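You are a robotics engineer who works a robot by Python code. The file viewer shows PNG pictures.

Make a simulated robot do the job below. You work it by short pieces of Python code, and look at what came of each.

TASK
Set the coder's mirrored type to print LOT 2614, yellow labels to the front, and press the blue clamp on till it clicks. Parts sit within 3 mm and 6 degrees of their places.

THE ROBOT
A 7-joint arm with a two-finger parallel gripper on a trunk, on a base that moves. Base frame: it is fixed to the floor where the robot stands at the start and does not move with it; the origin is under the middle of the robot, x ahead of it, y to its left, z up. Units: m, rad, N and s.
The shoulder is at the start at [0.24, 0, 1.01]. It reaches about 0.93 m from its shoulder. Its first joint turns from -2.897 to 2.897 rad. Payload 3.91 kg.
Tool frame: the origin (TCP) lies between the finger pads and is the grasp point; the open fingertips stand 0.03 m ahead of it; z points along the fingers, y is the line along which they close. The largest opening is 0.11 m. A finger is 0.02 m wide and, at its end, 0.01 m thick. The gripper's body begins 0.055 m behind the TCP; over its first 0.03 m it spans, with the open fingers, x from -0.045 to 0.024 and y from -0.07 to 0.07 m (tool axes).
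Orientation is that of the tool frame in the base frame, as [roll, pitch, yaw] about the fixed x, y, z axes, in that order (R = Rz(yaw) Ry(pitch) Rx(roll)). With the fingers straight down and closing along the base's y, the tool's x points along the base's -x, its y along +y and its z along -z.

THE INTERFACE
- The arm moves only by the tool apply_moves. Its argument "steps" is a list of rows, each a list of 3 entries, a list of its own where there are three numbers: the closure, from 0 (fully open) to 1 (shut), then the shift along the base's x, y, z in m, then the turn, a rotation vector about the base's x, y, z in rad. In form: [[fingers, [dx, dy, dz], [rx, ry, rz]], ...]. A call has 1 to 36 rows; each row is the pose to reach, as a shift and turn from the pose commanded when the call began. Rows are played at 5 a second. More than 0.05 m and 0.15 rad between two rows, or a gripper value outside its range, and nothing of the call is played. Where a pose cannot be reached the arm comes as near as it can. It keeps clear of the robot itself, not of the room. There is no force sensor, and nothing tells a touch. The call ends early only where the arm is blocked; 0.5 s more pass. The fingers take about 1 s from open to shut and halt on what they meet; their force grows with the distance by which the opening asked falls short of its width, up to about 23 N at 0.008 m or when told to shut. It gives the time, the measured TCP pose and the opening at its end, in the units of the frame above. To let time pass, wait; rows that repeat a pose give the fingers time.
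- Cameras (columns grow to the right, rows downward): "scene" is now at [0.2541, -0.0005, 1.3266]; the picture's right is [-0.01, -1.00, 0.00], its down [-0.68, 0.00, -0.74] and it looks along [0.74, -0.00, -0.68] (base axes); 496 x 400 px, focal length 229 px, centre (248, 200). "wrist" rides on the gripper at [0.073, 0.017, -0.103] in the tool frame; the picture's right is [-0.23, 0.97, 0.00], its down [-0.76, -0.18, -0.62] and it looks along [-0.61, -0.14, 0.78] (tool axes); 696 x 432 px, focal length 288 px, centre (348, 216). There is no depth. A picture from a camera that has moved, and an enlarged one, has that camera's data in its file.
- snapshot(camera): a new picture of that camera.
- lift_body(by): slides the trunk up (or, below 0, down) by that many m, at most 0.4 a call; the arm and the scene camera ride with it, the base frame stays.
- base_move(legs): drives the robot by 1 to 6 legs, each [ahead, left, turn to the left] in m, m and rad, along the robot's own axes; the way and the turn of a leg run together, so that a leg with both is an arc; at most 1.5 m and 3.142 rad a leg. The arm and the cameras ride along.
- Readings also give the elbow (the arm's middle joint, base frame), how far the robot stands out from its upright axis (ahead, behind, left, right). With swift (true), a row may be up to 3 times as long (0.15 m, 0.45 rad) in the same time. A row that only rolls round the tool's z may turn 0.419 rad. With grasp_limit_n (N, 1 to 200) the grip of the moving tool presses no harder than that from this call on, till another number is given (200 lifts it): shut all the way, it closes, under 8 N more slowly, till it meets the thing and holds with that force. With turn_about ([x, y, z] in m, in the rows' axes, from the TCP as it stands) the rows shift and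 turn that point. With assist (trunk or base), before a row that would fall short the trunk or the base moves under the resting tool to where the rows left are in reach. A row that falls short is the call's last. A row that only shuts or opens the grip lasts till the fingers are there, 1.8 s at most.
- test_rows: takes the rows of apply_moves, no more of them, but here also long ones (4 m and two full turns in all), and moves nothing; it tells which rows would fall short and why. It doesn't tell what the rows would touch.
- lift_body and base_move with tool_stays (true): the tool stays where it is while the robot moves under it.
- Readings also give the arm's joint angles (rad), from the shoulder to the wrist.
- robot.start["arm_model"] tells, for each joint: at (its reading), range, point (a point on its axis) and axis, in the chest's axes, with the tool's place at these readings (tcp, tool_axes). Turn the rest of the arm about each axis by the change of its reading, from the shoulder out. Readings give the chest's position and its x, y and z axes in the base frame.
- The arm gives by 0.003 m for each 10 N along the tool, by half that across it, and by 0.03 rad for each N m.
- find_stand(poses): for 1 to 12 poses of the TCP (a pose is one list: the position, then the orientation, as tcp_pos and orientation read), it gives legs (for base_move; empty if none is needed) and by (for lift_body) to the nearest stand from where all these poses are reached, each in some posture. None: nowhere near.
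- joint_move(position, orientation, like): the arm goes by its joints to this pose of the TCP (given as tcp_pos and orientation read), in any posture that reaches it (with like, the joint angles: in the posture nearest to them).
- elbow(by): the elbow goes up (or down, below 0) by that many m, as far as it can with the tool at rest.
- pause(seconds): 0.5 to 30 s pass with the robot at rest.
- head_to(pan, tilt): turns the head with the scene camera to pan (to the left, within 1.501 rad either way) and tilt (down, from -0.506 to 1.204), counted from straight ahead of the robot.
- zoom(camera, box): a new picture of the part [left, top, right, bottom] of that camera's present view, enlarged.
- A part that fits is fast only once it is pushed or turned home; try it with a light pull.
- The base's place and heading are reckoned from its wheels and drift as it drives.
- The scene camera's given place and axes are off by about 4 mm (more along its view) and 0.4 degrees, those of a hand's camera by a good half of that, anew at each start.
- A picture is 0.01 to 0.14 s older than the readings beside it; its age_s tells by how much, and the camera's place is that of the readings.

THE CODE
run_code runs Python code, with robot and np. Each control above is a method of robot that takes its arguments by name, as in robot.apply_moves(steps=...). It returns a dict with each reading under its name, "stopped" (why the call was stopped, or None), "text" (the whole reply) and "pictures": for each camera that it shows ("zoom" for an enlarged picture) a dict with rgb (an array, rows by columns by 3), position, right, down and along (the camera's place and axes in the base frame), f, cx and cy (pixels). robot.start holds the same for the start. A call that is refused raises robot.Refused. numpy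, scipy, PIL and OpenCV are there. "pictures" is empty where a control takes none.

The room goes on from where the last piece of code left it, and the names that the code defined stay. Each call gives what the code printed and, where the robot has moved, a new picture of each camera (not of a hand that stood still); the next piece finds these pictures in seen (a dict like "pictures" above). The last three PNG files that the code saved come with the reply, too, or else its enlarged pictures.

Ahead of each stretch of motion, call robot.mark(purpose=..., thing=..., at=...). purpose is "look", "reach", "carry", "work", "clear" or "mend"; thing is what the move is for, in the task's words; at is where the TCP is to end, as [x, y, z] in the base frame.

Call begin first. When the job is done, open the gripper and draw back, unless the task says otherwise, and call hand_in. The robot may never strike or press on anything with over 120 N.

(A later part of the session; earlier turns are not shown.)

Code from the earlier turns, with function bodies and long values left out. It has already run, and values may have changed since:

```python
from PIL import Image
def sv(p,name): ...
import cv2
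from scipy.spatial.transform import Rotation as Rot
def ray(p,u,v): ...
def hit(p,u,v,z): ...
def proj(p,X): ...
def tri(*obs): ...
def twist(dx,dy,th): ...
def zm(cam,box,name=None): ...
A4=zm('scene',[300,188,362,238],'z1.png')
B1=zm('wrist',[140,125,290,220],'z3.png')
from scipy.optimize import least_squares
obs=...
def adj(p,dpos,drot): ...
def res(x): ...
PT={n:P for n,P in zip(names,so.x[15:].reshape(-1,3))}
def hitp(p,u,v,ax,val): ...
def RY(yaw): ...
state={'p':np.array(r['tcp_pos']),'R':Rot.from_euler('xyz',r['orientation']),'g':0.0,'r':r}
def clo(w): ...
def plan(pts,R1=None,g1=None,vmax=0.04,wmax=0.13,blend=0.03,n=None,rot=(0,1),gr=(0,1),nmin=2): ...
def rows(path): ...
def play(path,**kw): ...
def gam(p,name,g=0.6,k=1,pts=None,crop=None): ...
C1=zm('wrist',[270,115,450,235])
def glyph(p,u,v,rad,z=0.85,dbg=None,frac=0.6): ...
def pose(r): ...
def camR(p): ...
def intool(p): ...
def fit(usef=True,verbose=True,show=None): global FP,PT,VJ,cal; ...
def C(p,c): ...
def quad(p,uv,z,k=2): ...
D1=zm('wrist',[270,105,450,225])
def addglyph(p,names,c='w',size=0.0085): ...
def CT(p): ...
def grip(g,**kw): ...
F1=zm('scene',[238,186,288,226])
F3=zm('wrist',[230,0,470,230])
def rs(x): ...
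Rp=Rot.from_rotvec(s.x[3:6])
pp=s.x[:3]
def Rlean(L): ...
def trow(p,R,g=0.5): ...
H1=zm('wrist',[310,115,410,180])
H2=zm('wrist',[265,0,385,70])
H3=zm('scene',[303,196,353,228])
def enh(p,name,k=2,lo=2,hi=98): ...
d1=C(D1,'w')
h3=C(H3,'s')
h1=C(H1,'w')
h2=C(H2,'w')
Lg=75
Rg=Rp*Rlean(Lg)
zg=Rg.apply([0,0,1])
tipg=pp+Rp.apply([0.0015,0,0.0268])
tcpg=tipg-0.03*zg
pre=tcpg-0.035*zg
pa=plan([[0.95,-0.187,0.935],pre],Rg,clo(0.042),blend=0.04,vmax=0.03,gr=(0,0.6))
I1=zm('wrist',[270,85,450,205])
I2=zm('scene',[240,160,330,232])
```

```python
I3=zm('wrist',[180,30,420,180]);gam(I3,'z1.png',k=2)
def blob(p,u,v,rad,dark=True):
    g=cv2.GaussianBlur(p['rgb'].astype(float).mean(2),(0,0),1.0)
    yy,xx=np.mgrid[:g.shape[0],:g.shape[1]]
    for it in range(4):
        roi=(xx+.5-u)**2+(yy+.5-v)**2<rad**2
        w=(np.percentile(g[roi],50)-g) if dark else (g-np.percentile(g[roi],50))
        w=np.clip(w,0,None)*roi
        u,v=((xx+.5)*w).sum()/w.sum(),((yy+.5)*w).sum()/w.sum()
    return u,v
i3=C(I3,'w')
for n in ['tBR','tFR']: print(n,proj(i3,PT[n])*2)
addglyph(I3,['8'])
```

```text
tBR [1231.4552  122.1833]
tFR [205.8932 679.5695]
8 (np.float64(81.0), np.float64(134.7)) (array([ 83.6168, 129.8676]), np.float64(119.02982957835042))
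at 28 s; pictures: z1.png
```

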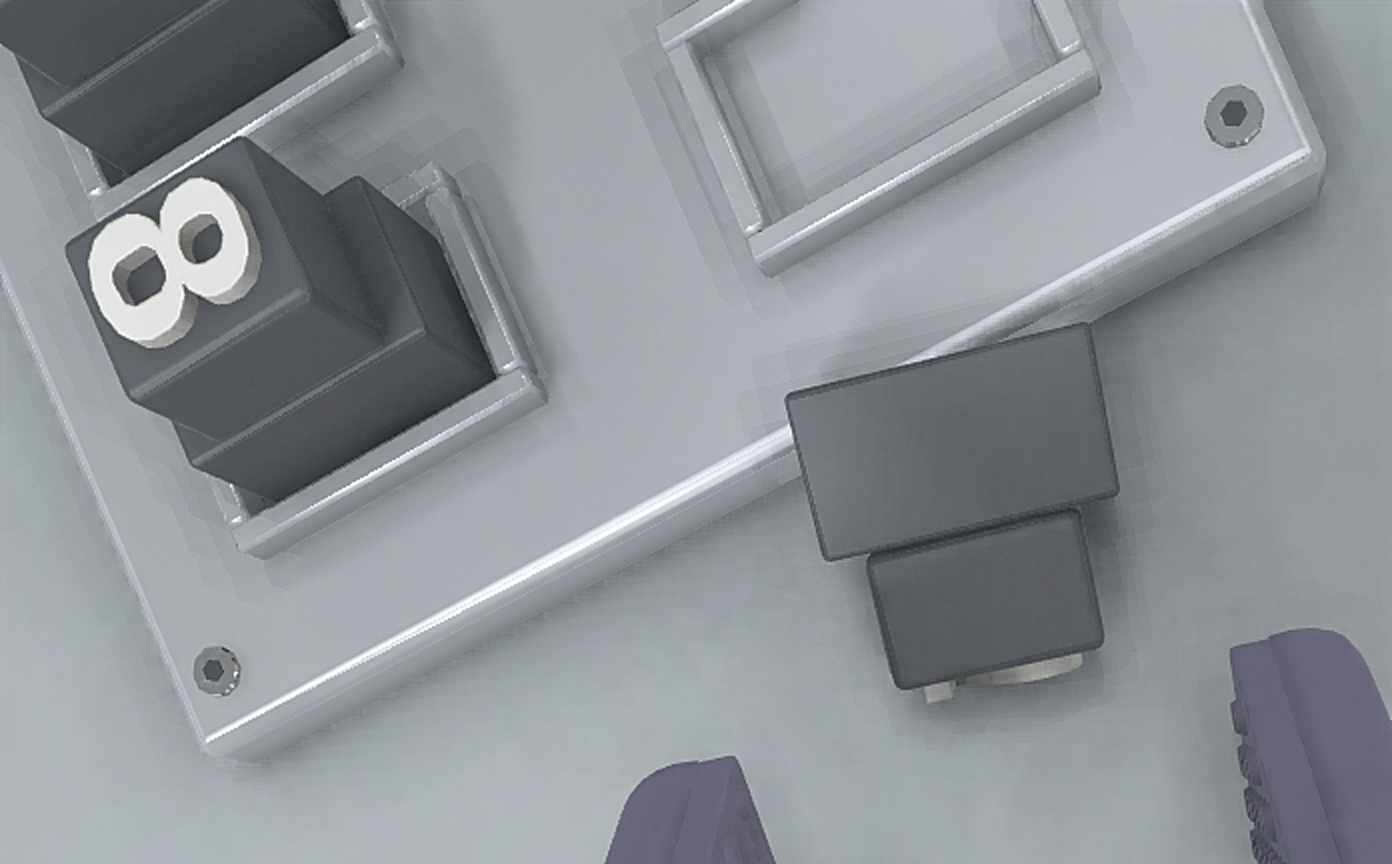

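```python
obs['tBR'].append((I3,'w',1,1234/2,113/2));obs['tFR'].append((I3,'w',1,213/2,670/2))
so=fit(True,show=['2','6','4','1','8','LFR','RBL','tBR','tFR'])
i1=C(I1,'w');f1=C(F1,'s')
print(VJ[tuple(np.round(I1['position'],4))])
sc=[((-1,1,0,0),(575,344)),((-1,1,1,0),(701,396)),((-1,-1,1,0),(660,590)),((-1,-1,0,0),(527,535)),((1,-1,0,0),(466,626)),((1,-1,1,0),(597,681)),
((-1,1,2,1),(808,477)),((-1,1,1,1),(700,429)),((-1,-1,2,1),(776,615)),((-1,-1,1,1),(668,575)),((1,-1,2,1),(718,701))]
wc=[((-1,-1,0,0),(373,97)),((-1,1,0,0),(758,4)),((-1,1,1,0),(796,223)),((-1,-1,1,0),(424,307)),((-1,-1,1,1),(475,298)),((-1,1,1,1),(745,237)),((-1,1,2,1),(777,411)),((-1,-1,2,1),(514,468))]
def model(c,d):
    bw,bd,bh,hw,hd,H=d
    return np.array([[sx*(hw if h else bw),sy*(hd if h else bd),[0,bh,H][k]] for (sx,sy,k,h),_ in c])
d0=np.array([0.0087,0.015,0.016,0.0082,0.0107,0.030])
def rs(x):
    R=Rot.from_rotvec(x[3:6]);d=x[6:]
    return np.r_[(proj(f1,R.apply(model(sc,d))+x[:3])-np.array([c[1] for c in sc])/2.5).ravel()/1.5,(proj(i1,R.apply(model(wc,d))+x[:3])-np.array([c[1] for c in wc])/2).ravel()/1.5,(d-d0)/0.001]
s=least_squares(rs,np.r_[pp,Rp.as_rotvec(),d0],x_scale=0.001)
Rp=Rot.from_rotvec(s.x[3:6]);pp=s.x[:3];DIM=s.x[6:];print(pp,DIM,np.abs(s.fun).max());print(Rp.as_matrix());print(Rp.apply(model(sc,DIM))+pp)
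i3=C(I3,'w');a=hit(i3,1310/2,155/2,0.8305);b=hitp(i3,1316/2,208/2,0,a[0]+0.001);print('tray edge',a,b)
```

```text
cal [-0.0041 -0.0023  0.0053 -0.0058 -0.0054 -0.0026 -0.0029 -0.0003  0.001
 -0.0011 -0.0005  0.0013  0.0099 -0.0028 -0.024  -0.0004  0.0009 -0.0007] maxres 2.075375773511918 cost 23.421207175140495
tBR [ 0.8471 -0.1293  0.8311] sd [0.6428 0.5823 1.1534]
tFR [ 0.8469 -0.2555  0.8309] sd [0.6137 0.6057 1.2001]
8 [ 0.8251 -0.2254  0.862 ] sd [0.5752 0.5591 1.1136]
6 [ 0.7853 -0.1595  0.862 ] sd [0.6113 0.5334 1.1204]
2 [ 0.7448 -0.1598  0.8621] sd [0.6156 0.5244 1.1141]
4 [ 0.7043 -0.1596  0.8623] sd [0.6286 0.5466 1.1581]
1 [ 0.7854 -0.226   0.8618] sd [0.5947 0.8214 1.5681]
LFR [ 0.9961 -0.2283  0.8661] sd [0.7288 0.6645 1.3773]
RBL [ 1.074  -0.1768  0.8664] sd [1.0829 0.8599 1.6928]
[-0.0002  0.0004 -0.0001 -0.0007 -0.0003 -0.0005]
[ 0.858  -0.165   0.8385] [0.0084 0.015  0.0159 0.0078 0.0109 0.0296] 1.8246344836840838
[[-0.3517  0.2227  0.9092]
 [ 0.0039  0.9716 -0.2365]
 [-0.9361 -0.0796 -0.3426]]
[[ 0.8643 -0.1505  0.8452]
 [ 0.8787 -0.1542  0.8398]
 [ 0.8721 -0.1833  0.8422]
 [ 0.8576 -0.1795  0.8476]
 [ 0.8517 -0.1795  0.8318]
 [ 0.8661 -0.1832  0.8264]
 [ 0.89   -0.1614  0.8349]
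 [ 0.8776 -0.1581  0.8395]
 [ 0.8852 -0.1826  0.8366]
 [ 0.8727 -0.1794  0.8413]
 [ 0.8797 -0.1826  0.822 ]]
tray edge [ 0.8541 -0.1242  0.8305] [ 0.8551 -0.1239  0.8202]
at 28 s; pictures: none, as the robot has not moved
```

```python
def tcp_est(p):
    q=C(p,'w');ct=CT(p)
    R=camR(q)@camR(ct).T
    return q['position']-R@ct['position'],Rot.from_matrix(R)
te,Re=tcp_est(I1);print('cmd',state['p'],'read',state['r']['tcp_pos'],'est',te,(Re*state['R'].inv()).as_rotvec())
for p in [C1,D1,F3]: print(tcp_est(p)[0],tcp_est(p)[1].as_euler('xyz'))
Lg=73
Rg=Rp*Rlean(Lg);zg=Rg.apply([0,0,1]);tipg=pp+Rp.apply([0.004,0,0.015]);tcpg=tipg-0.03*zg
print(tipg,tcpg,'lowest finger corner',(Rg.apply([[-0.01,0.027,0.03],[-0.01,-0.027,0.03],[-0.045,0,-0.055],[-0.024,0.07,-0.055],[-0.024,-0.07,-0.055]])+tcpg))
```

```text
cmd [ 0.92   -0.1768  0.8797] read [0.9185, -0.1782, 0.8791] est [ 0.9199 -0.1771  0.8799] [-0.0043 -0.0004  0.0012]
[ 0.7419 -0.1528  0.9248] [ 3.1407  0.0024 -3.1411]
[ 0.742  -0.1591  0.8794] [-3.1395  0.003  -3.1391]
[ 1.0598 -0.2027  0.9317] [-3.1414  0.0019  3.1365]
[ 0.8702 -0.1685  0.8297] [ 0.8883 -0.1707  0.8535] lowest finger corner [[ 0.8839 -0.1445  0.8215]
 [ 0.8718 -0.197   0.8258]
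 [ 0.9559 -0.1848  0.8702]
 [ 0.9554 -0.1121  0.8772]
 [ 0.9242 -0.2481  0.8884]]
at 28 s; pictures: none, as the robot has not moved
```

```python
robot.mark(purpose='mend',thing='type 2, fallen beside the tray',at=[float(v) for v in tcpg])
r=play(plan([tcpg-0.02*zg,tcpg],Rg,vmax=0.012,blend=0.012,rot=(0,0.6)))
J1=zm('wrist',[270,95,450,215]);gam(J1,'z1.png',k=2)
J2=zm('scene',[240,175,310,231]);gam(J2,'z2.png',k=2)
```

```text
t 29.5 tcp [0.8877, -0.1712, 0.8519] err mm [-0.5528 -0.5069 -1.6104] rot err [-0.0025 -0.0036  0.0019] open 0.0424 stopped None n 6
joint angles: [1.443, 1.4, -1.449, 2.066, -1.173, 1.333, -0.745] | elbow: [1.1775, -0.5016, 0.9528] | joints allow a turn about the tool's z of: [3.142, -2.269] | chest position: [0.826, -0.6743, 1.0101]
at 30 s; pictures: scene, wrist, z1.png, z2.png
```

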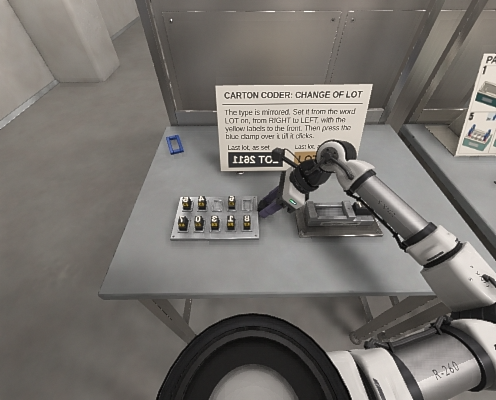

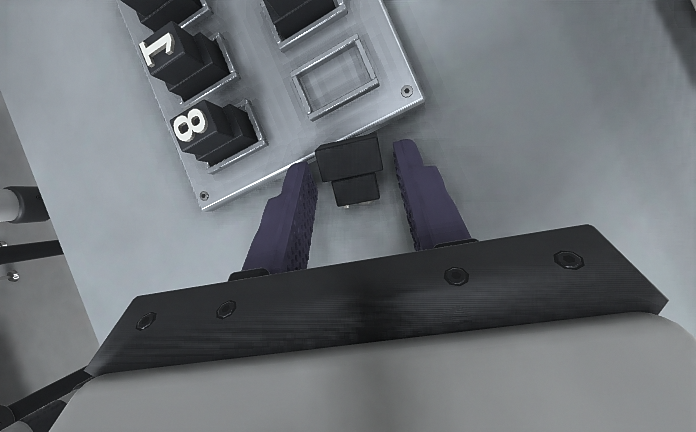

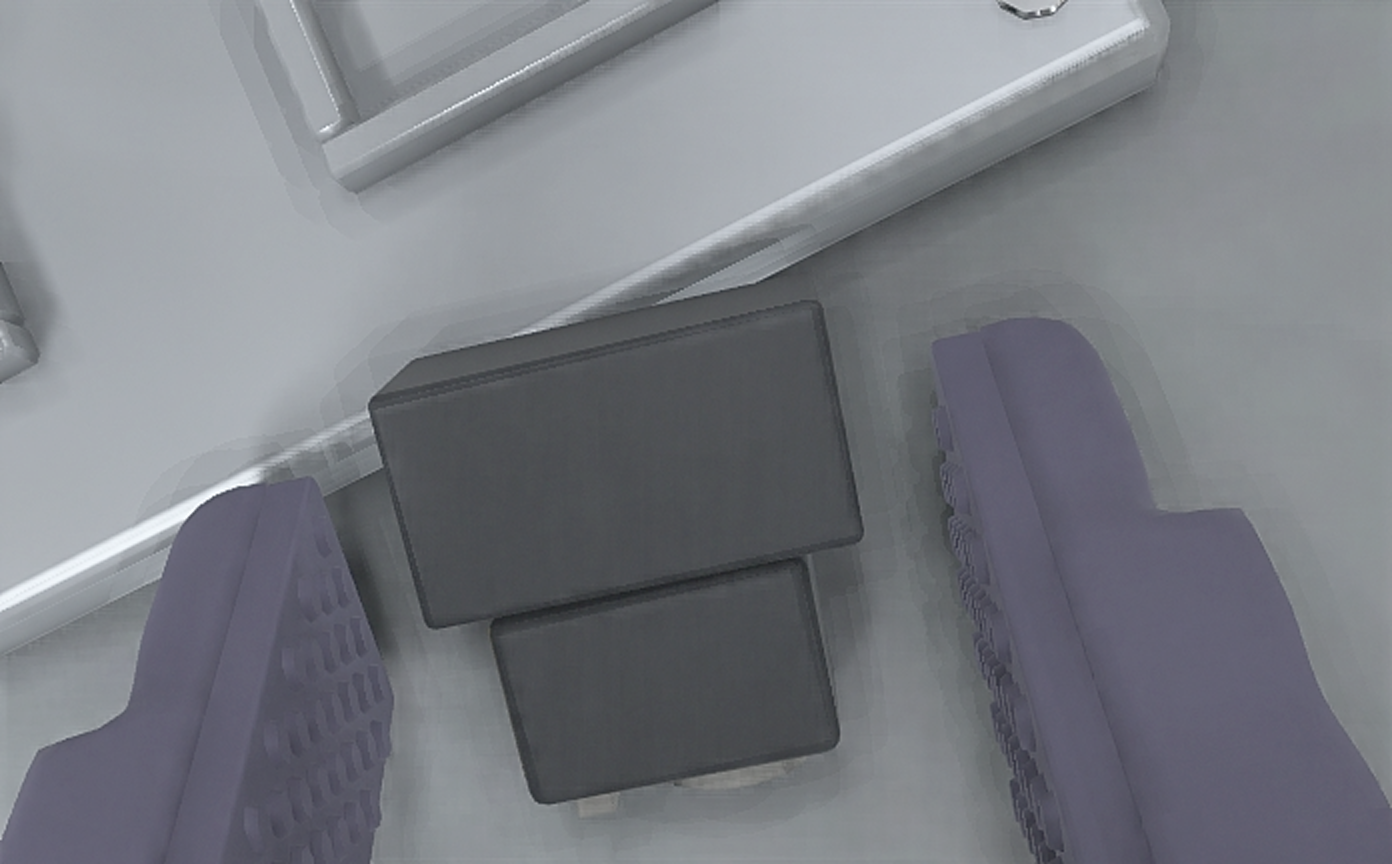

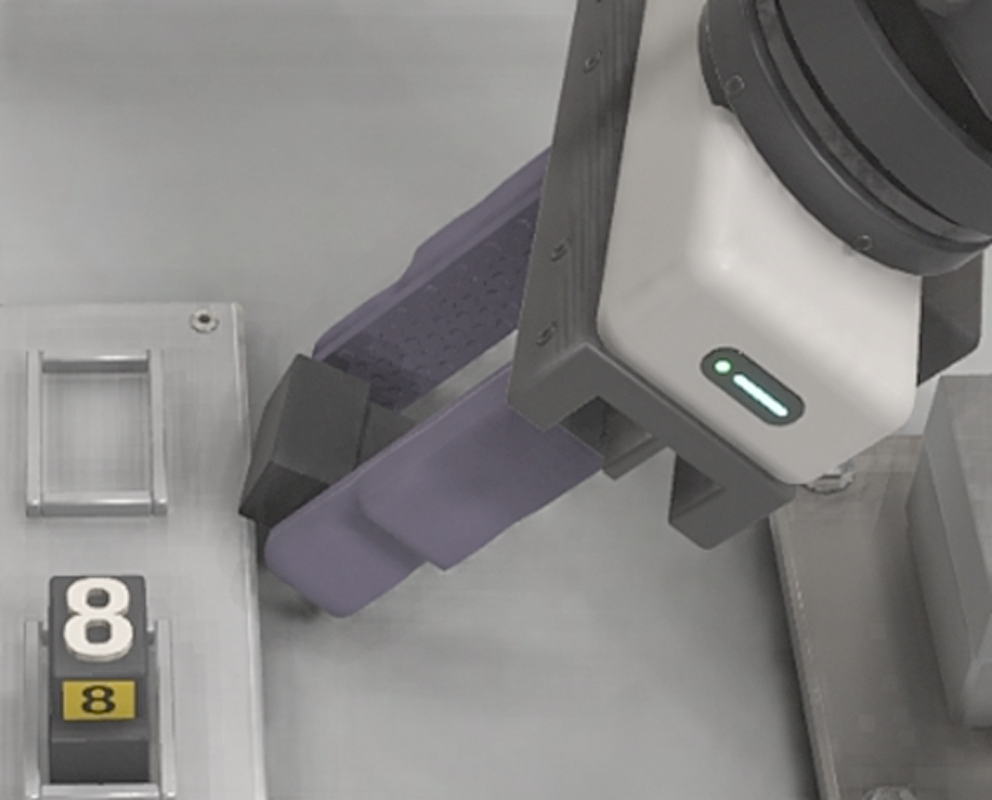

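```python
r=grip(1.0)
K0=zm('wrist',[270,95,450,215]);gam(K0,'z1.png',k=2)
if 0.026<r['opening']<0.033:
    r=play(plan([state['p']+[0.002,0,0.02]],vmax=0.012))
K1=zm('wrist',[270,95,450,215]);gam(K1,'z2.png',k=2)
```

```text
t 30.5 tcp [0.8877, -0.1712, 0.8518] err mm [-0.5528 -0.5069 -1.7104] rot err [-0.0031 -0.0055  0.0019] open 0.0289 stopped None n 1
joint angles: [1.443, 1.401, -1.449, 2.066, -1.173, 1.333, -0.745] | elbow: [1.1775, -0.5016, 0.9528] | joints allow a turn about the tool's z of: [3.142, -2.269] | chest position: [0.826, -0.6743, 1.0101]
t 31.4 tcp [0.8902, -0.1713, 0.8729] err mm [-0.0528 -0.6069 -0.6104] rot err [-0.0031 -0.0055  0.0019] open 0.0289 stopped None n 2
joint angles: [1.438, 1.426, -1.408, 2.061, -1.136, 1.354, -0.733] | elbow: [1.1765, -0.4987, 0.9625] | joints allow a turn about the tool's z of: [2.793, -2.269] | chest position: [0.826, -0.6743, 1.0101]
at 31 s; pictures: scene, wrist, z1.png, z2.png
```

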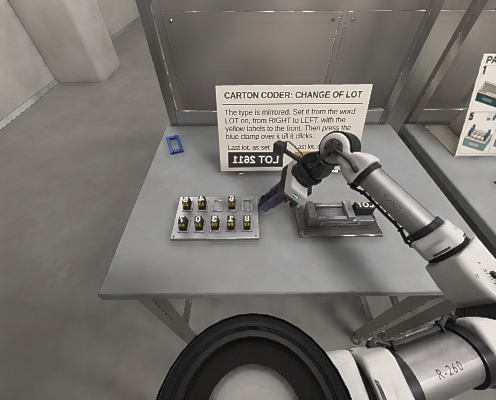

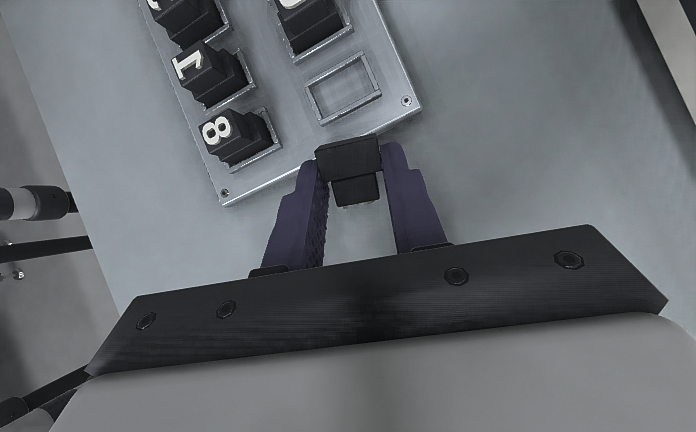

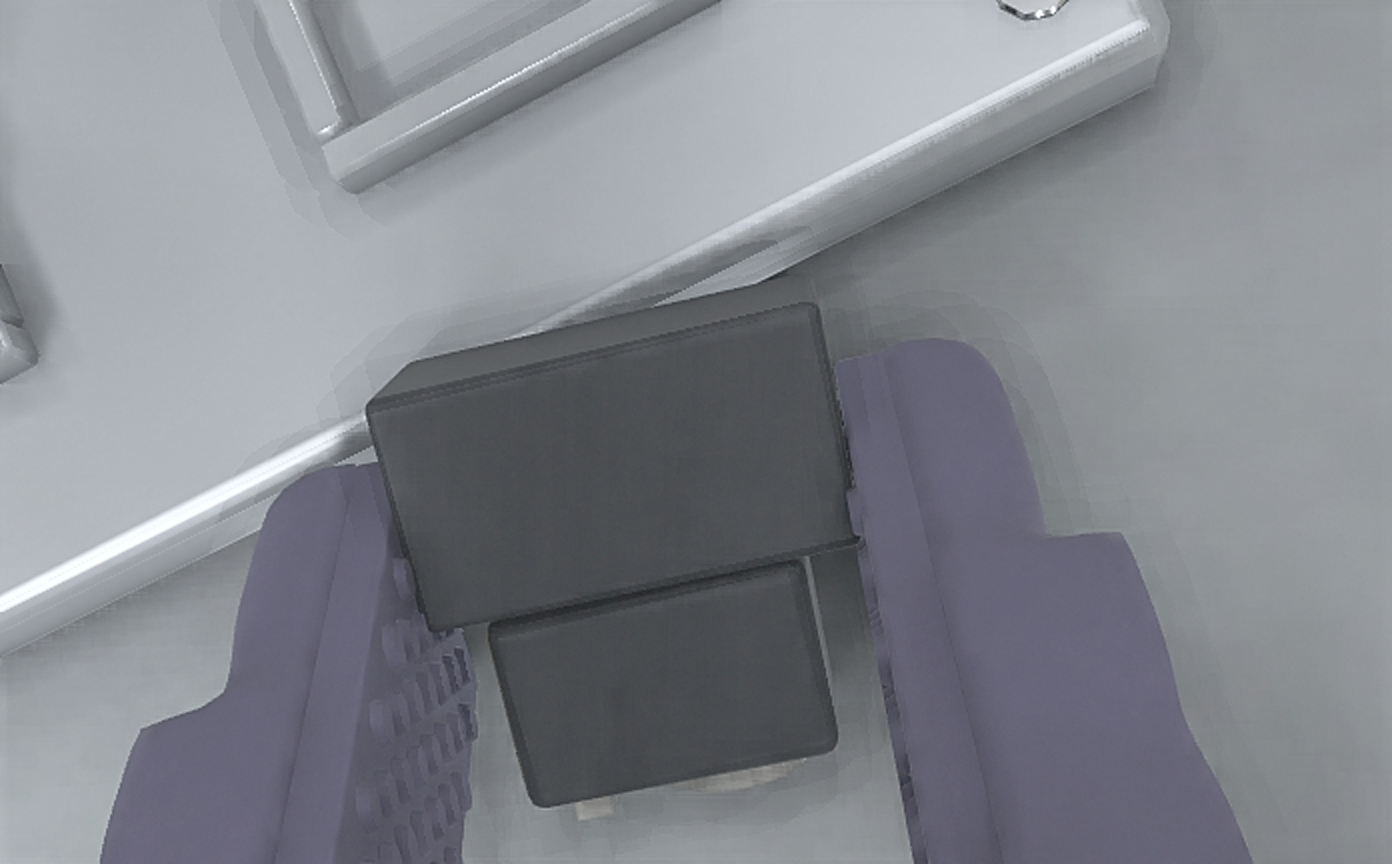

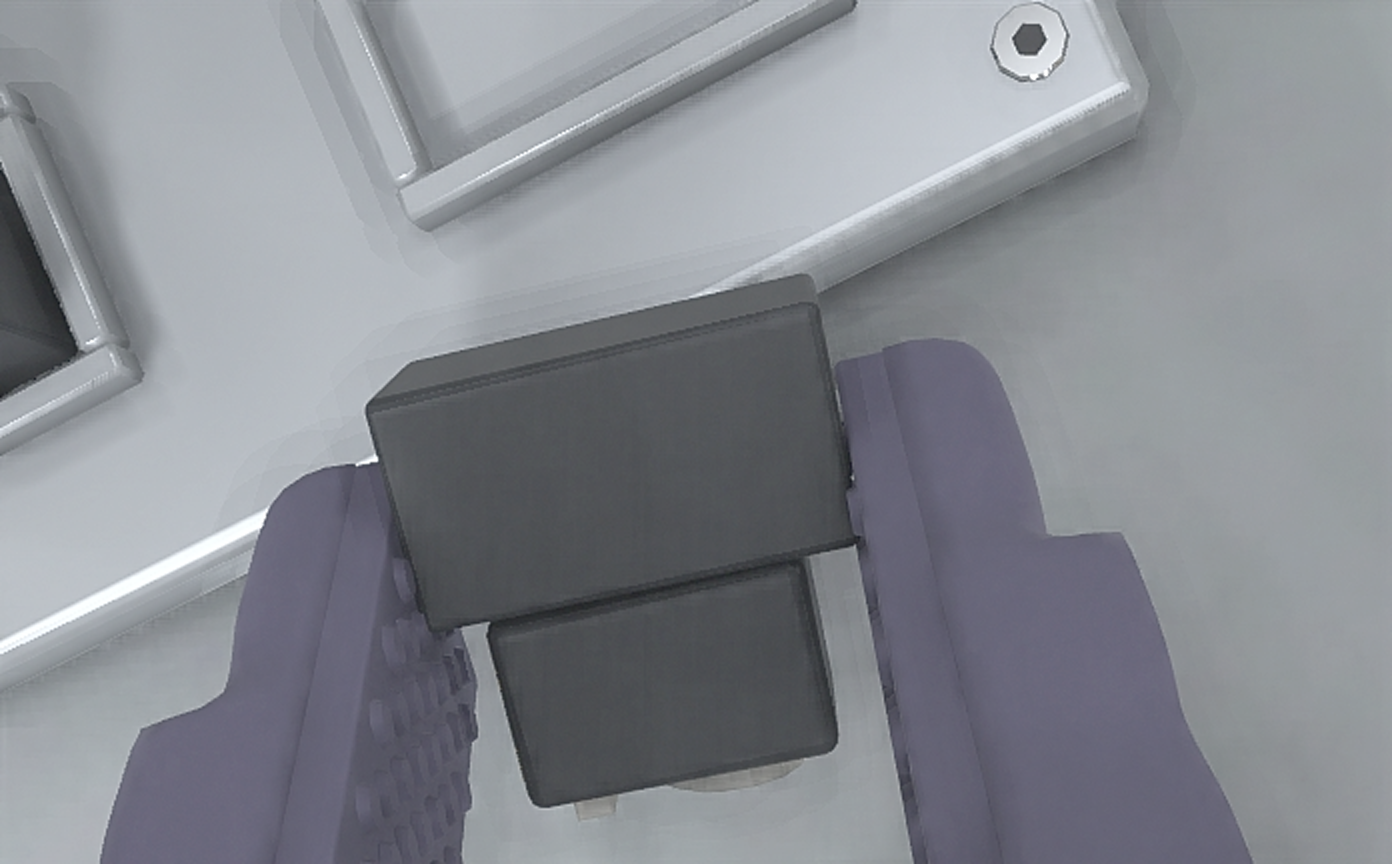

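```python
kt=CT(K1)
kc=[((-1,-1,0,0),(364,404)),((-1,1,0,0),(820,300)),((-1,1,1,0),(862,544)),((-1,-1,1,0),(428,633)),((-1,-1,1,1),(485,624)),((-1,1,1,1),(805,558)),((-1,1,2,1),(840,749)),((-1,-1,2,1),(535,810)),((1,-1,0,0),(410,362)),((1,1,0,0),(812,272))]
Rh0=Rg.inv()*Rp;ph0=Rg.inv().apply(pp-tcpg)
def rs(x): return np.r_[(proj(kt,Rot.from_rotvec(x[3:]).apply(model(kc,DIM))+x[:3])-np.array([c[1] for c in kc])/2).ravel(),(x[:3]-ph0)/0.001,(Rot.from_rotvec(x[3:])*Rh0.inv()).as_rotvec()/0.02]
s=least_squares(rs,np.r_[ph0,Rh0.as_rotvec()],x_scale=.001)
ph=s.x[:3];Rh=Rot.from_rotvec(s.x[3:]);print(ph0,ph,np.degrees((Rh*Rh0.inv()).as_rotvec()),np.abs(s.fun).max())
Rq=Rlean(66);print('piece in world',(Rq*Rh).as_euler('xyz',degrees=True))
edge=ph+Rh.apply([DIM[0],0,0])     # foot's lower right edge, tool frame
c1=np.array([0.01,0,0.03])
print('finger corner above edge',Rq.apply(c1-edge))
PK=np.array([1.0352,-0.2025,0.850])
def tcp_for(e): return np.array(e)-Rq.apply(edge)
hov=tcp_for([1.064,-0.2025,0.874]);print(hov)
body=np.array([[x,y,z] for x in(-.01,.01) for y in(-.025,.025) for z in(.03,)]+[[x,y,-.055] for x in(-.024,.024) for y in(-.07,0,.07)]+[[-.045,0,-.055],[.098,.022,-.112],[.085,.022,-.09],[.095,.022,-.13],[.05,0,-.2],[-.05,0,-.2]])
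def height(X):
    x,y=X[0],X[1];h=0.8205
    if .63<x<.86 and -.265<y<-.12: h=0.863 if x<0.84 else 0.831
    if .955<x<1.17 and -.26<y<-.155: h=.832
    if .975<x<1.095 and -.232<y<-.173: h=.866 if (x<1.0 or x>1.07) else .86
    if 1.095<x<1.145 and -.22<y<-.185: h=.885
    return h
def clear(path,extra=None):
    B=body if extra is None else np.r_[body,extra]
    return [round(min(X[2]-height(X) for X in R.apply(B)+p)*1000) for g,p,R in path]
pc=Rh.apply(model([((sx,sy,k,0),0) for sx in(-1,1) for sy in(-1,1) for k in(0,2)],DIM))+ph
pa=plan([[0.905,-0.18,0.945],[1.0,-0.2025,0.94],hov],Rq,blend=0.04,vmax=0.025,wmax=0.12,rot=(0.05,0.95))
print(len(pa),clear(pa,pc))
print(robot.test_rows(steps=rows(pa)+[trow(tcp_for([1.066,-0.2025,0.853]),Rq,1)])['text'])
```

```text
[ 0.0155 -0.      0.0306] [0.0151 0.     0.03  ] [-0.506   0.0206 -0.4266] 1.5394763266590417
piece in world [-0.1852  7.0216  0.6132]
finger corner above edge [-0.0063 -0.0001  0.0056]
[ 1.0344 -0.2026  0.901 ]
22 [20, 24, 27, 37, 46, 56, 65, 74, 80, 82, 82, 51, 35, 33, 35, 31, 27, 22, 19, 16, 15, 14]
every row is in reach
at 31 s; pictures: scene, wrist
```

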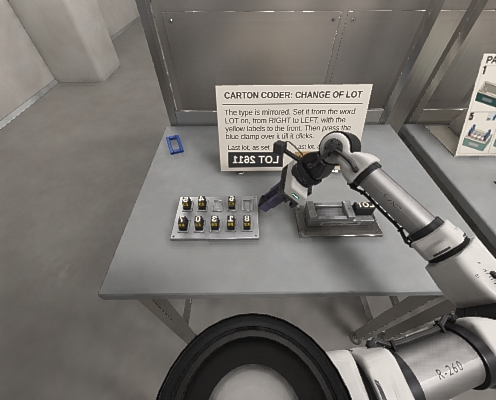

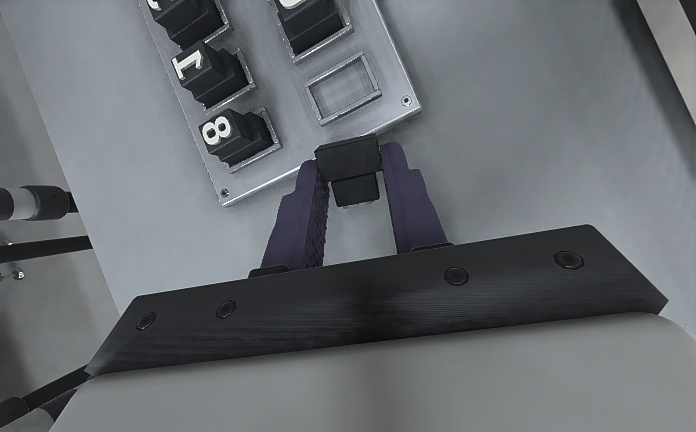

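```python
hov=tcp_for([1.064,-0.2025,0.878])
robot.mark(purpose='mend',thing='type 2, upright into the coder',at=[float(v) for v in tcp_for([1.067,-0.2025,0.855])])
pa=plan([[0.905,-0.18,0.948],[1.0,-0.2025,0.943],hov],Rq,blend=0.04,vmax=0.025,wmax=0.12,rot=(0.05,0.95))
r=play(pa)
L1=zm('wrist',[250,10,490,230]);gam(L1,'z1.png',k=2)
L2=zm('scene',[300,170,380,234]);gam(L2,'z2.png',k=2.5)
```

```text
t 36.2 tcp [1.0344, -0.2025, 0.9064] err mm [0.0024 0.1274 1.4239] rot err [-0.0039  0.0009  0.0058] open 0.0289 stopped None n 22
joint angles: [1.049, 2.093, -1.925, 2.257, -1.89, 2.012, -0.508] | elbow: [1.0919, -0.3912, 1.1804] | joints allow a turn about the tool's z of: [3.491, -2.443] | chest position: [0.8267, -0.674, 1.0101]
at 36 s; pictures: scene, wrist, z1.png, z2.png
```

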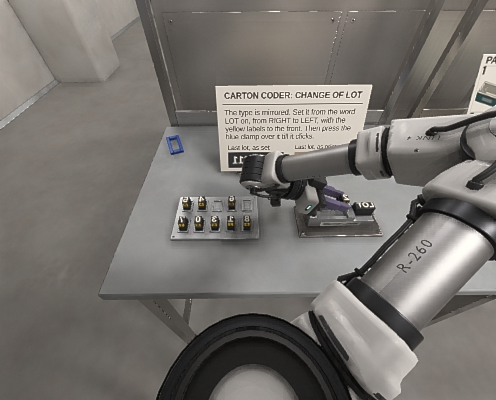

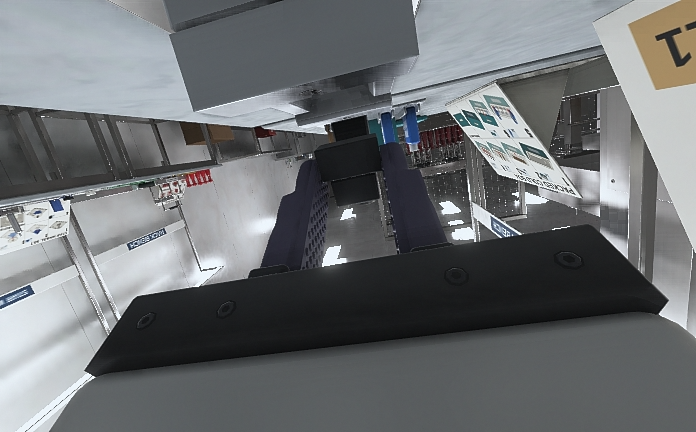

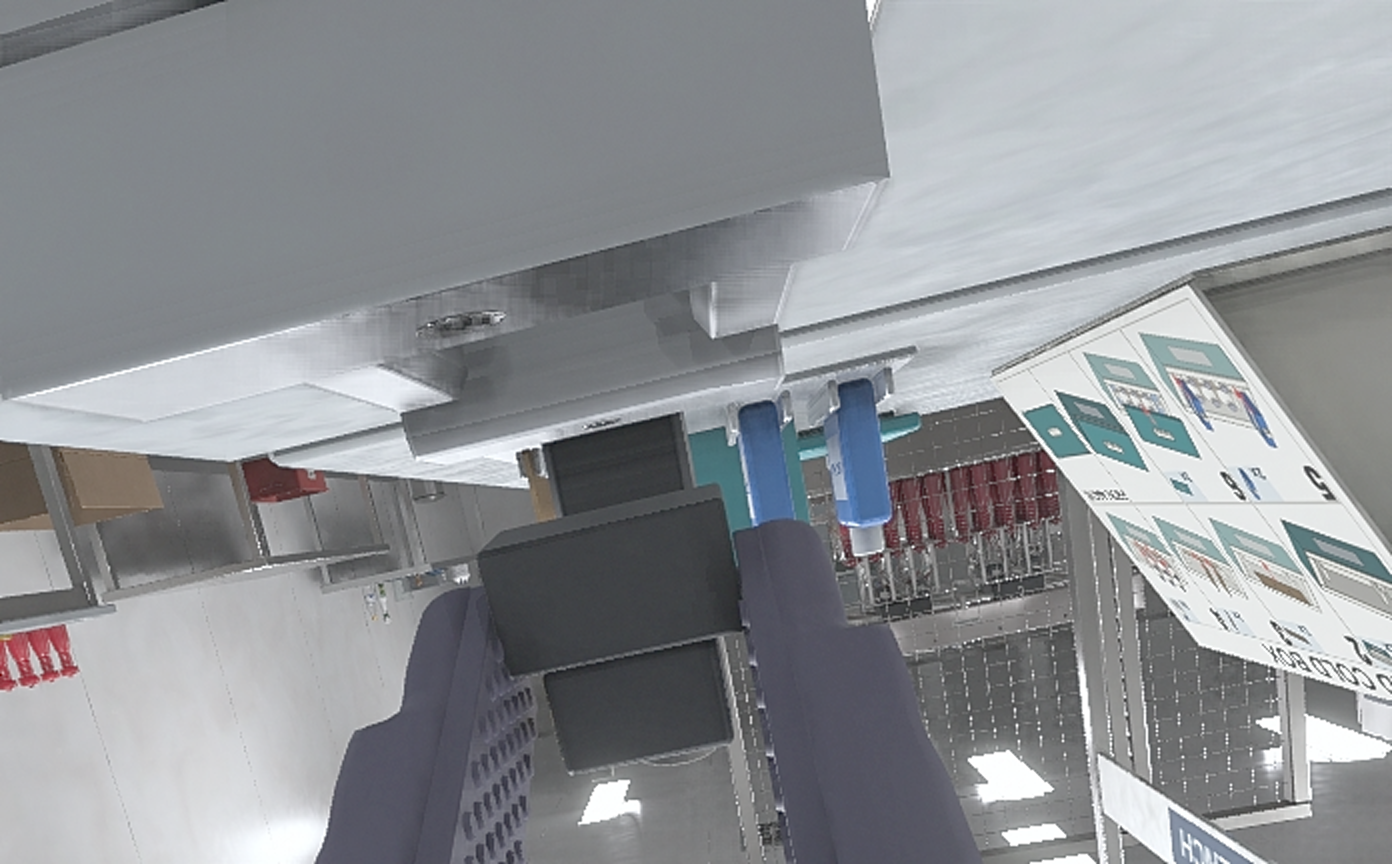

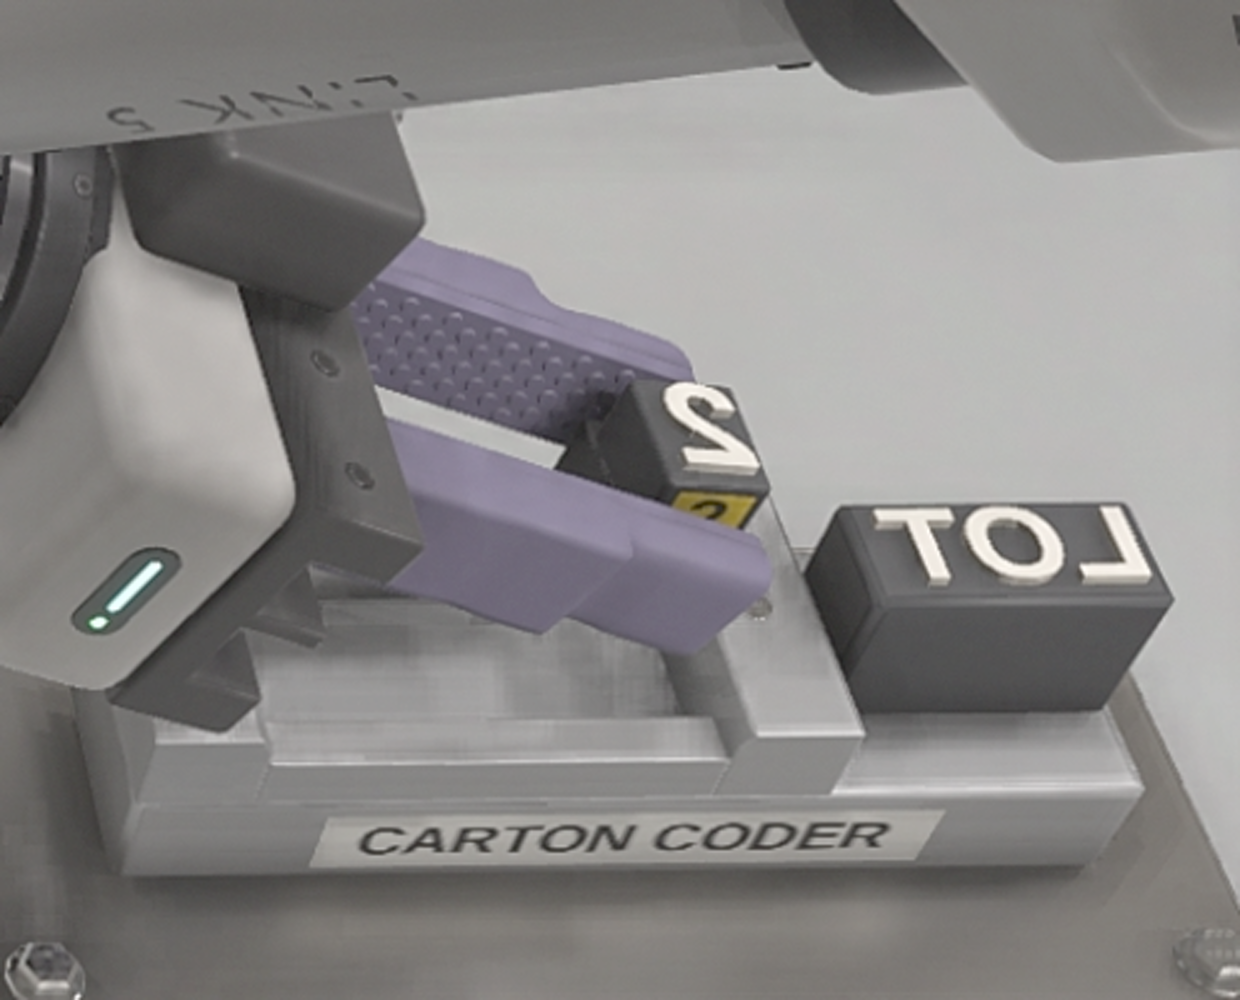

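```python
obs['LBL']=[(A4,'s',1,50,106),(L1,'w',1,889/2,176/2)]
obs['LFL']=[(A4,'s',1,78,236),(B1,'w',1,498,199),(L1,'w',1,2/2,400/2)]
obs['hL'].append((L1,'w',1,461/2,323/2));obs['hR'].append((L1,'w',1,602/2,425/2))
obs['RFL'].append((L1,'w',1,412/2,459/2));obs['RBL'].append((L1,'w',1,781/2,376/2))
so=fit(True,show=['hL','hR','LFR','LBR','RFL','RBL','LBL','LFL'])
te,Re=tcp_est(L1);print('cmd',state['p'],'est',te,(Re*state['R'].inv()).as_rotvec());print('edge',te+Re.apply(edge),(Re*Rh).as_euler('xyz',degrees=True))
print('piece corners expected',proj(CT(L1),Rh.apply(model(kc,DIM))+ph)*2)
l2=C(L2,'s');print('head top in scene, expected',proj(l2,Re.apply(Rh.apply([[-DIM[3],-DIM[4],DIM[5]],[DIM[3],-DIM[4],DIM[5]],[DIM[3],DIM[4],DIM[5]],[-DIM[3],DIM[4],DIM[5]]])+ph)+te)*2.5)
```

```text
cal [-0.0035 -0.0023  0.005  -0.0063 -0.006  -0.0018 -0.0028 -0.0003  0.0012
 -0.0008 -0.0011  0.0015  0.0094 -0.0029 -0.0239 -0.0004  0.0008 -0.0008] maxres 2.018421367343019 cost 27.34272243313321
hL [ 0.9892 -0.2025  0.8661] sd [0.6224 0.5182 0.7645]
hR [ 1.0814 -0.2025  0.8663] sd [0.8269 0.6166 0.8769]
LFR [ 0.9963 -0.2285  0.8657] sd [0.6391 0.558  0.9108]
LBR [ 0.9966 -0.1765  0.8657] sd [0.6603 0.638  1.0936]
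RFL [ 1.0739 -0.2287  0.8659] sd [0.7693 0.5792 0.8661]
RBL [ 1.0742 -0.177   0.866 ] sd [0.8131 0.6143 0.8683]
LBL [ 0.9793 -0.1766  0.866 ] sd [0.7441 0.5988 0.7686]
LFL [ 0.979  -0.2285  0.8661] sd [0.6009 0.5522 0.777 ]
cmd [ 1.0344 -0.2026  0.905 ] est [ 1.0348 -0.2023  0.9051] [-0.0056  0.0025  0.0023]
edge [ 1.0643 -0.2023  0.878 ] [-0.5067  7.1675  0.7044]
piece corners expected [[475.5527 553.6856]
 [723.5972 497.85  ]
 [748.5766 631.2094]
 [509.6594 680.4424]
 [541.5755 672.6763]
 [715.4055 636.8265]
 [736.2166 741.7073]
 [567.6906 773.939 ]
 [499.045  532.2472]
 [721.317  481.7041]]
head top in scene, expected [[673.8952 481.9791]
 [771.433  488.1506]
 [726.3481 382.5199]
 [631.234  376.1853]]
at 36 s; pictures: none, as the robot has not moved
```

```python
tg=tcp_for([1.0686,-0.2027,0.8552])
r=play(plan([tcp_for([1.0686,-0.2027,0.868]),tg],vmax=0.008,blend=0.006))
L3=zm('scene',[300,180,380,244]);gam(L3,'z1.png',k=2.5)
L4=zm('wrist',[250,10,490,230]);gam(L4,'z2.png',k=2)
```

```text
t 37.5 tcp [1.0388, -0.2028, 0.8827] err mm [-0.1976  0.0274  0.5239] rot err [-0.0043  0.0009  0.0049] open 0.0289 stopped None n 5
joint angles: [1.031, 2.056, -1.983, 2.248, -1.93, 2.0, -0.48] | elbow: [1.0941, -0.3841, 1.1652] | joints allow a turn about the tool's z of: [3.491, -2.443] | chest position: [0.8267, -0.674, 1.0101]
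at 38 s; pictures: scene, wrist, z1.png, z2.png
```

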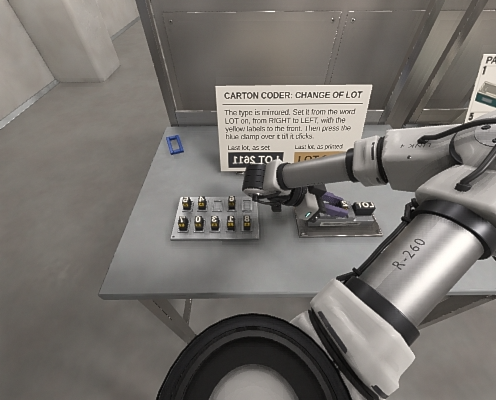

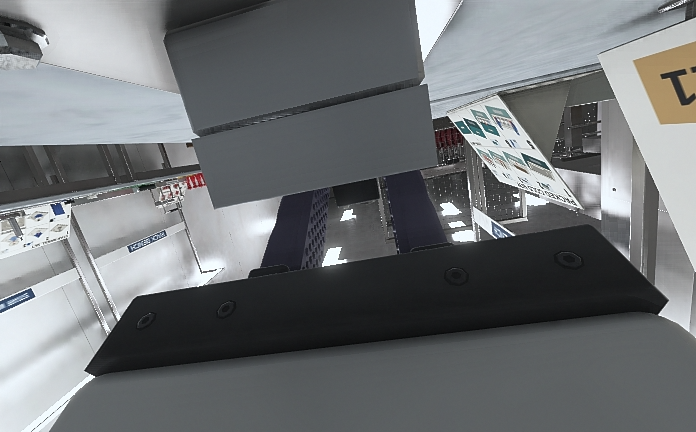

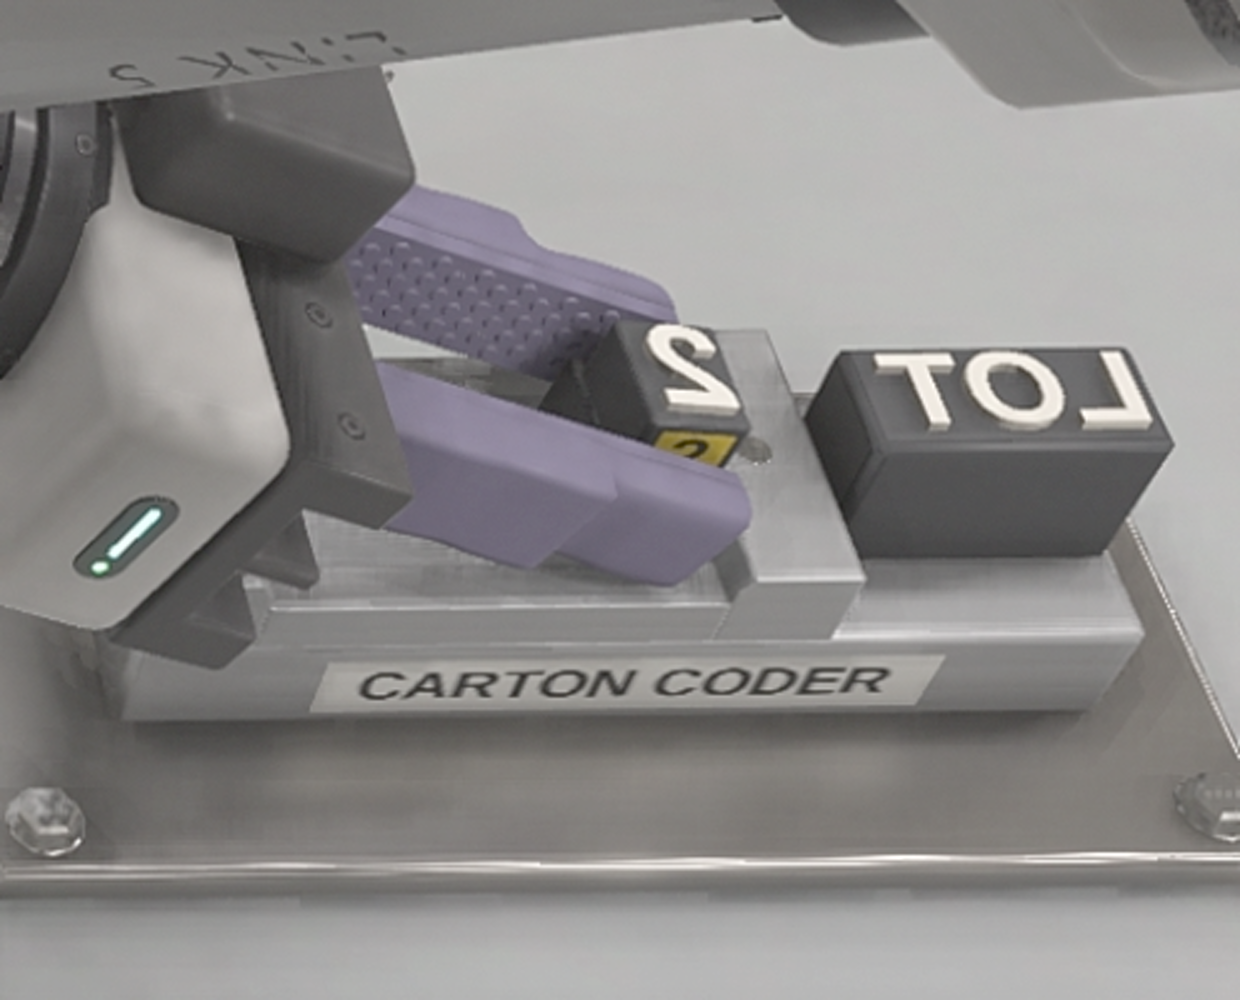

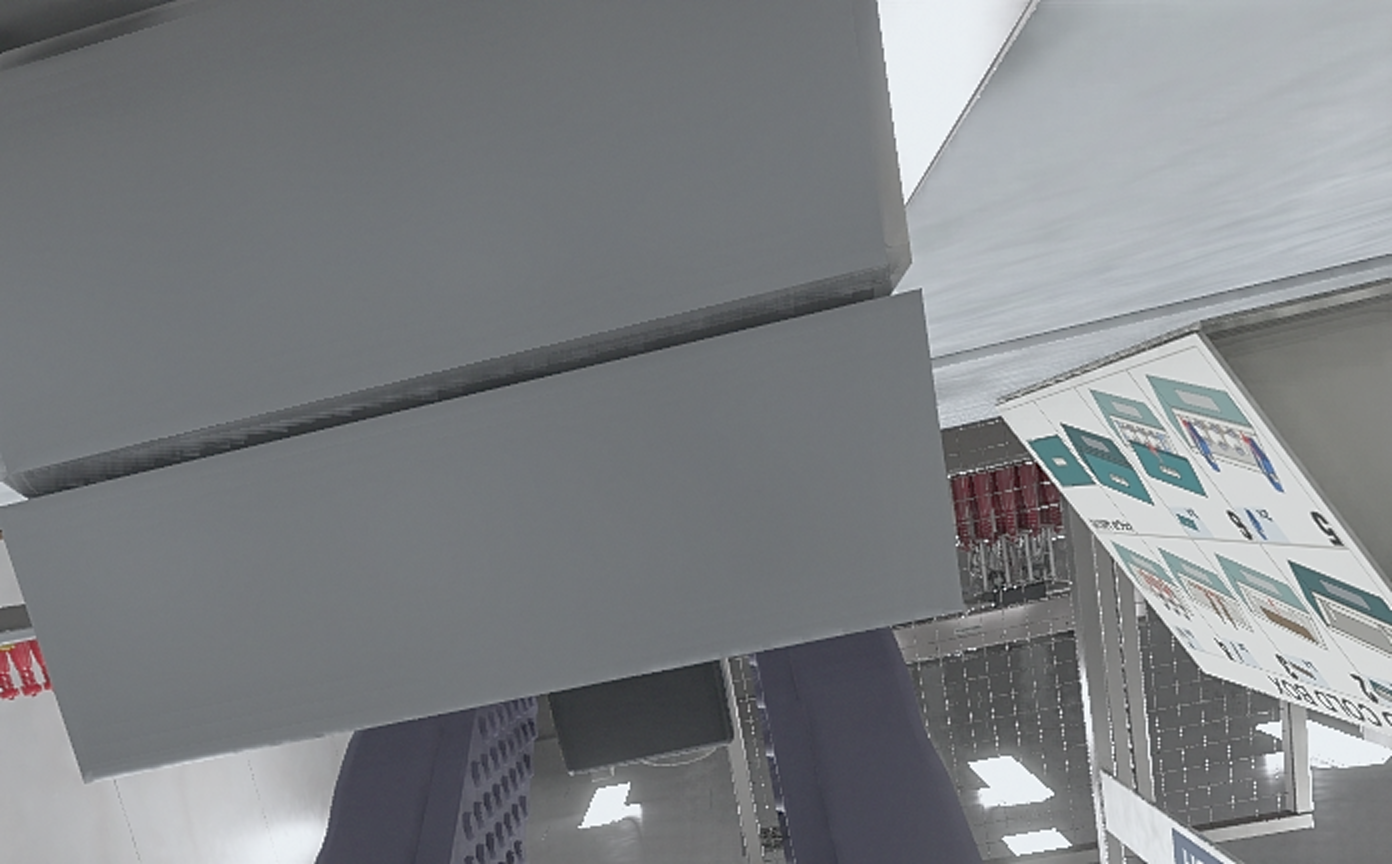

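```python
robot.mark(purpose='clear',thing='type 2',at=[float(v) for v in state['p']])
r=grip(clo(0.040))
L5=zm('scene',[315,185,375,233]);gam(L5,'z1.png',k=2.5)
def sglyph(p,guess,name=''):
    q=C(p,'s');u,v=proj(q,guess);dist=(np.array(guess)-q['position'])@q['along']
    o=glyph(p,u,v,0.009*p['f']/dist,z=guess[2]);print(name,o,None if o is None else hit(q,*o[0],guess[2]))
    return o
sglyph(L5,[1.061,-0.2025,0.8815],'2')
```

```text
t 38.5 tcp [1.0386, -0.2025, 0.8823] err mm [-0.3976  0.3274  0.1239] rot err [-0.0051 -0.0051  0.0041] open 0.0399 stopped None n 1
joint angles: [1.025, 2.054, -1.99, 2.246, -1.934, 2.005, -0.476] | elbow: [1.0937, -0.3815, 1.1657] | joints allow a turn about the tool's z of: [3.491, -2.443] | chest position: [0.8267, -0.674, 1.0101]
2 (array([219.3196, 169.2441]), np.float64(100.81786547301675)) [ 1.0587 -0.2035  0.8815]
at 39 s; pictures: scene, wrist, z1.png
```

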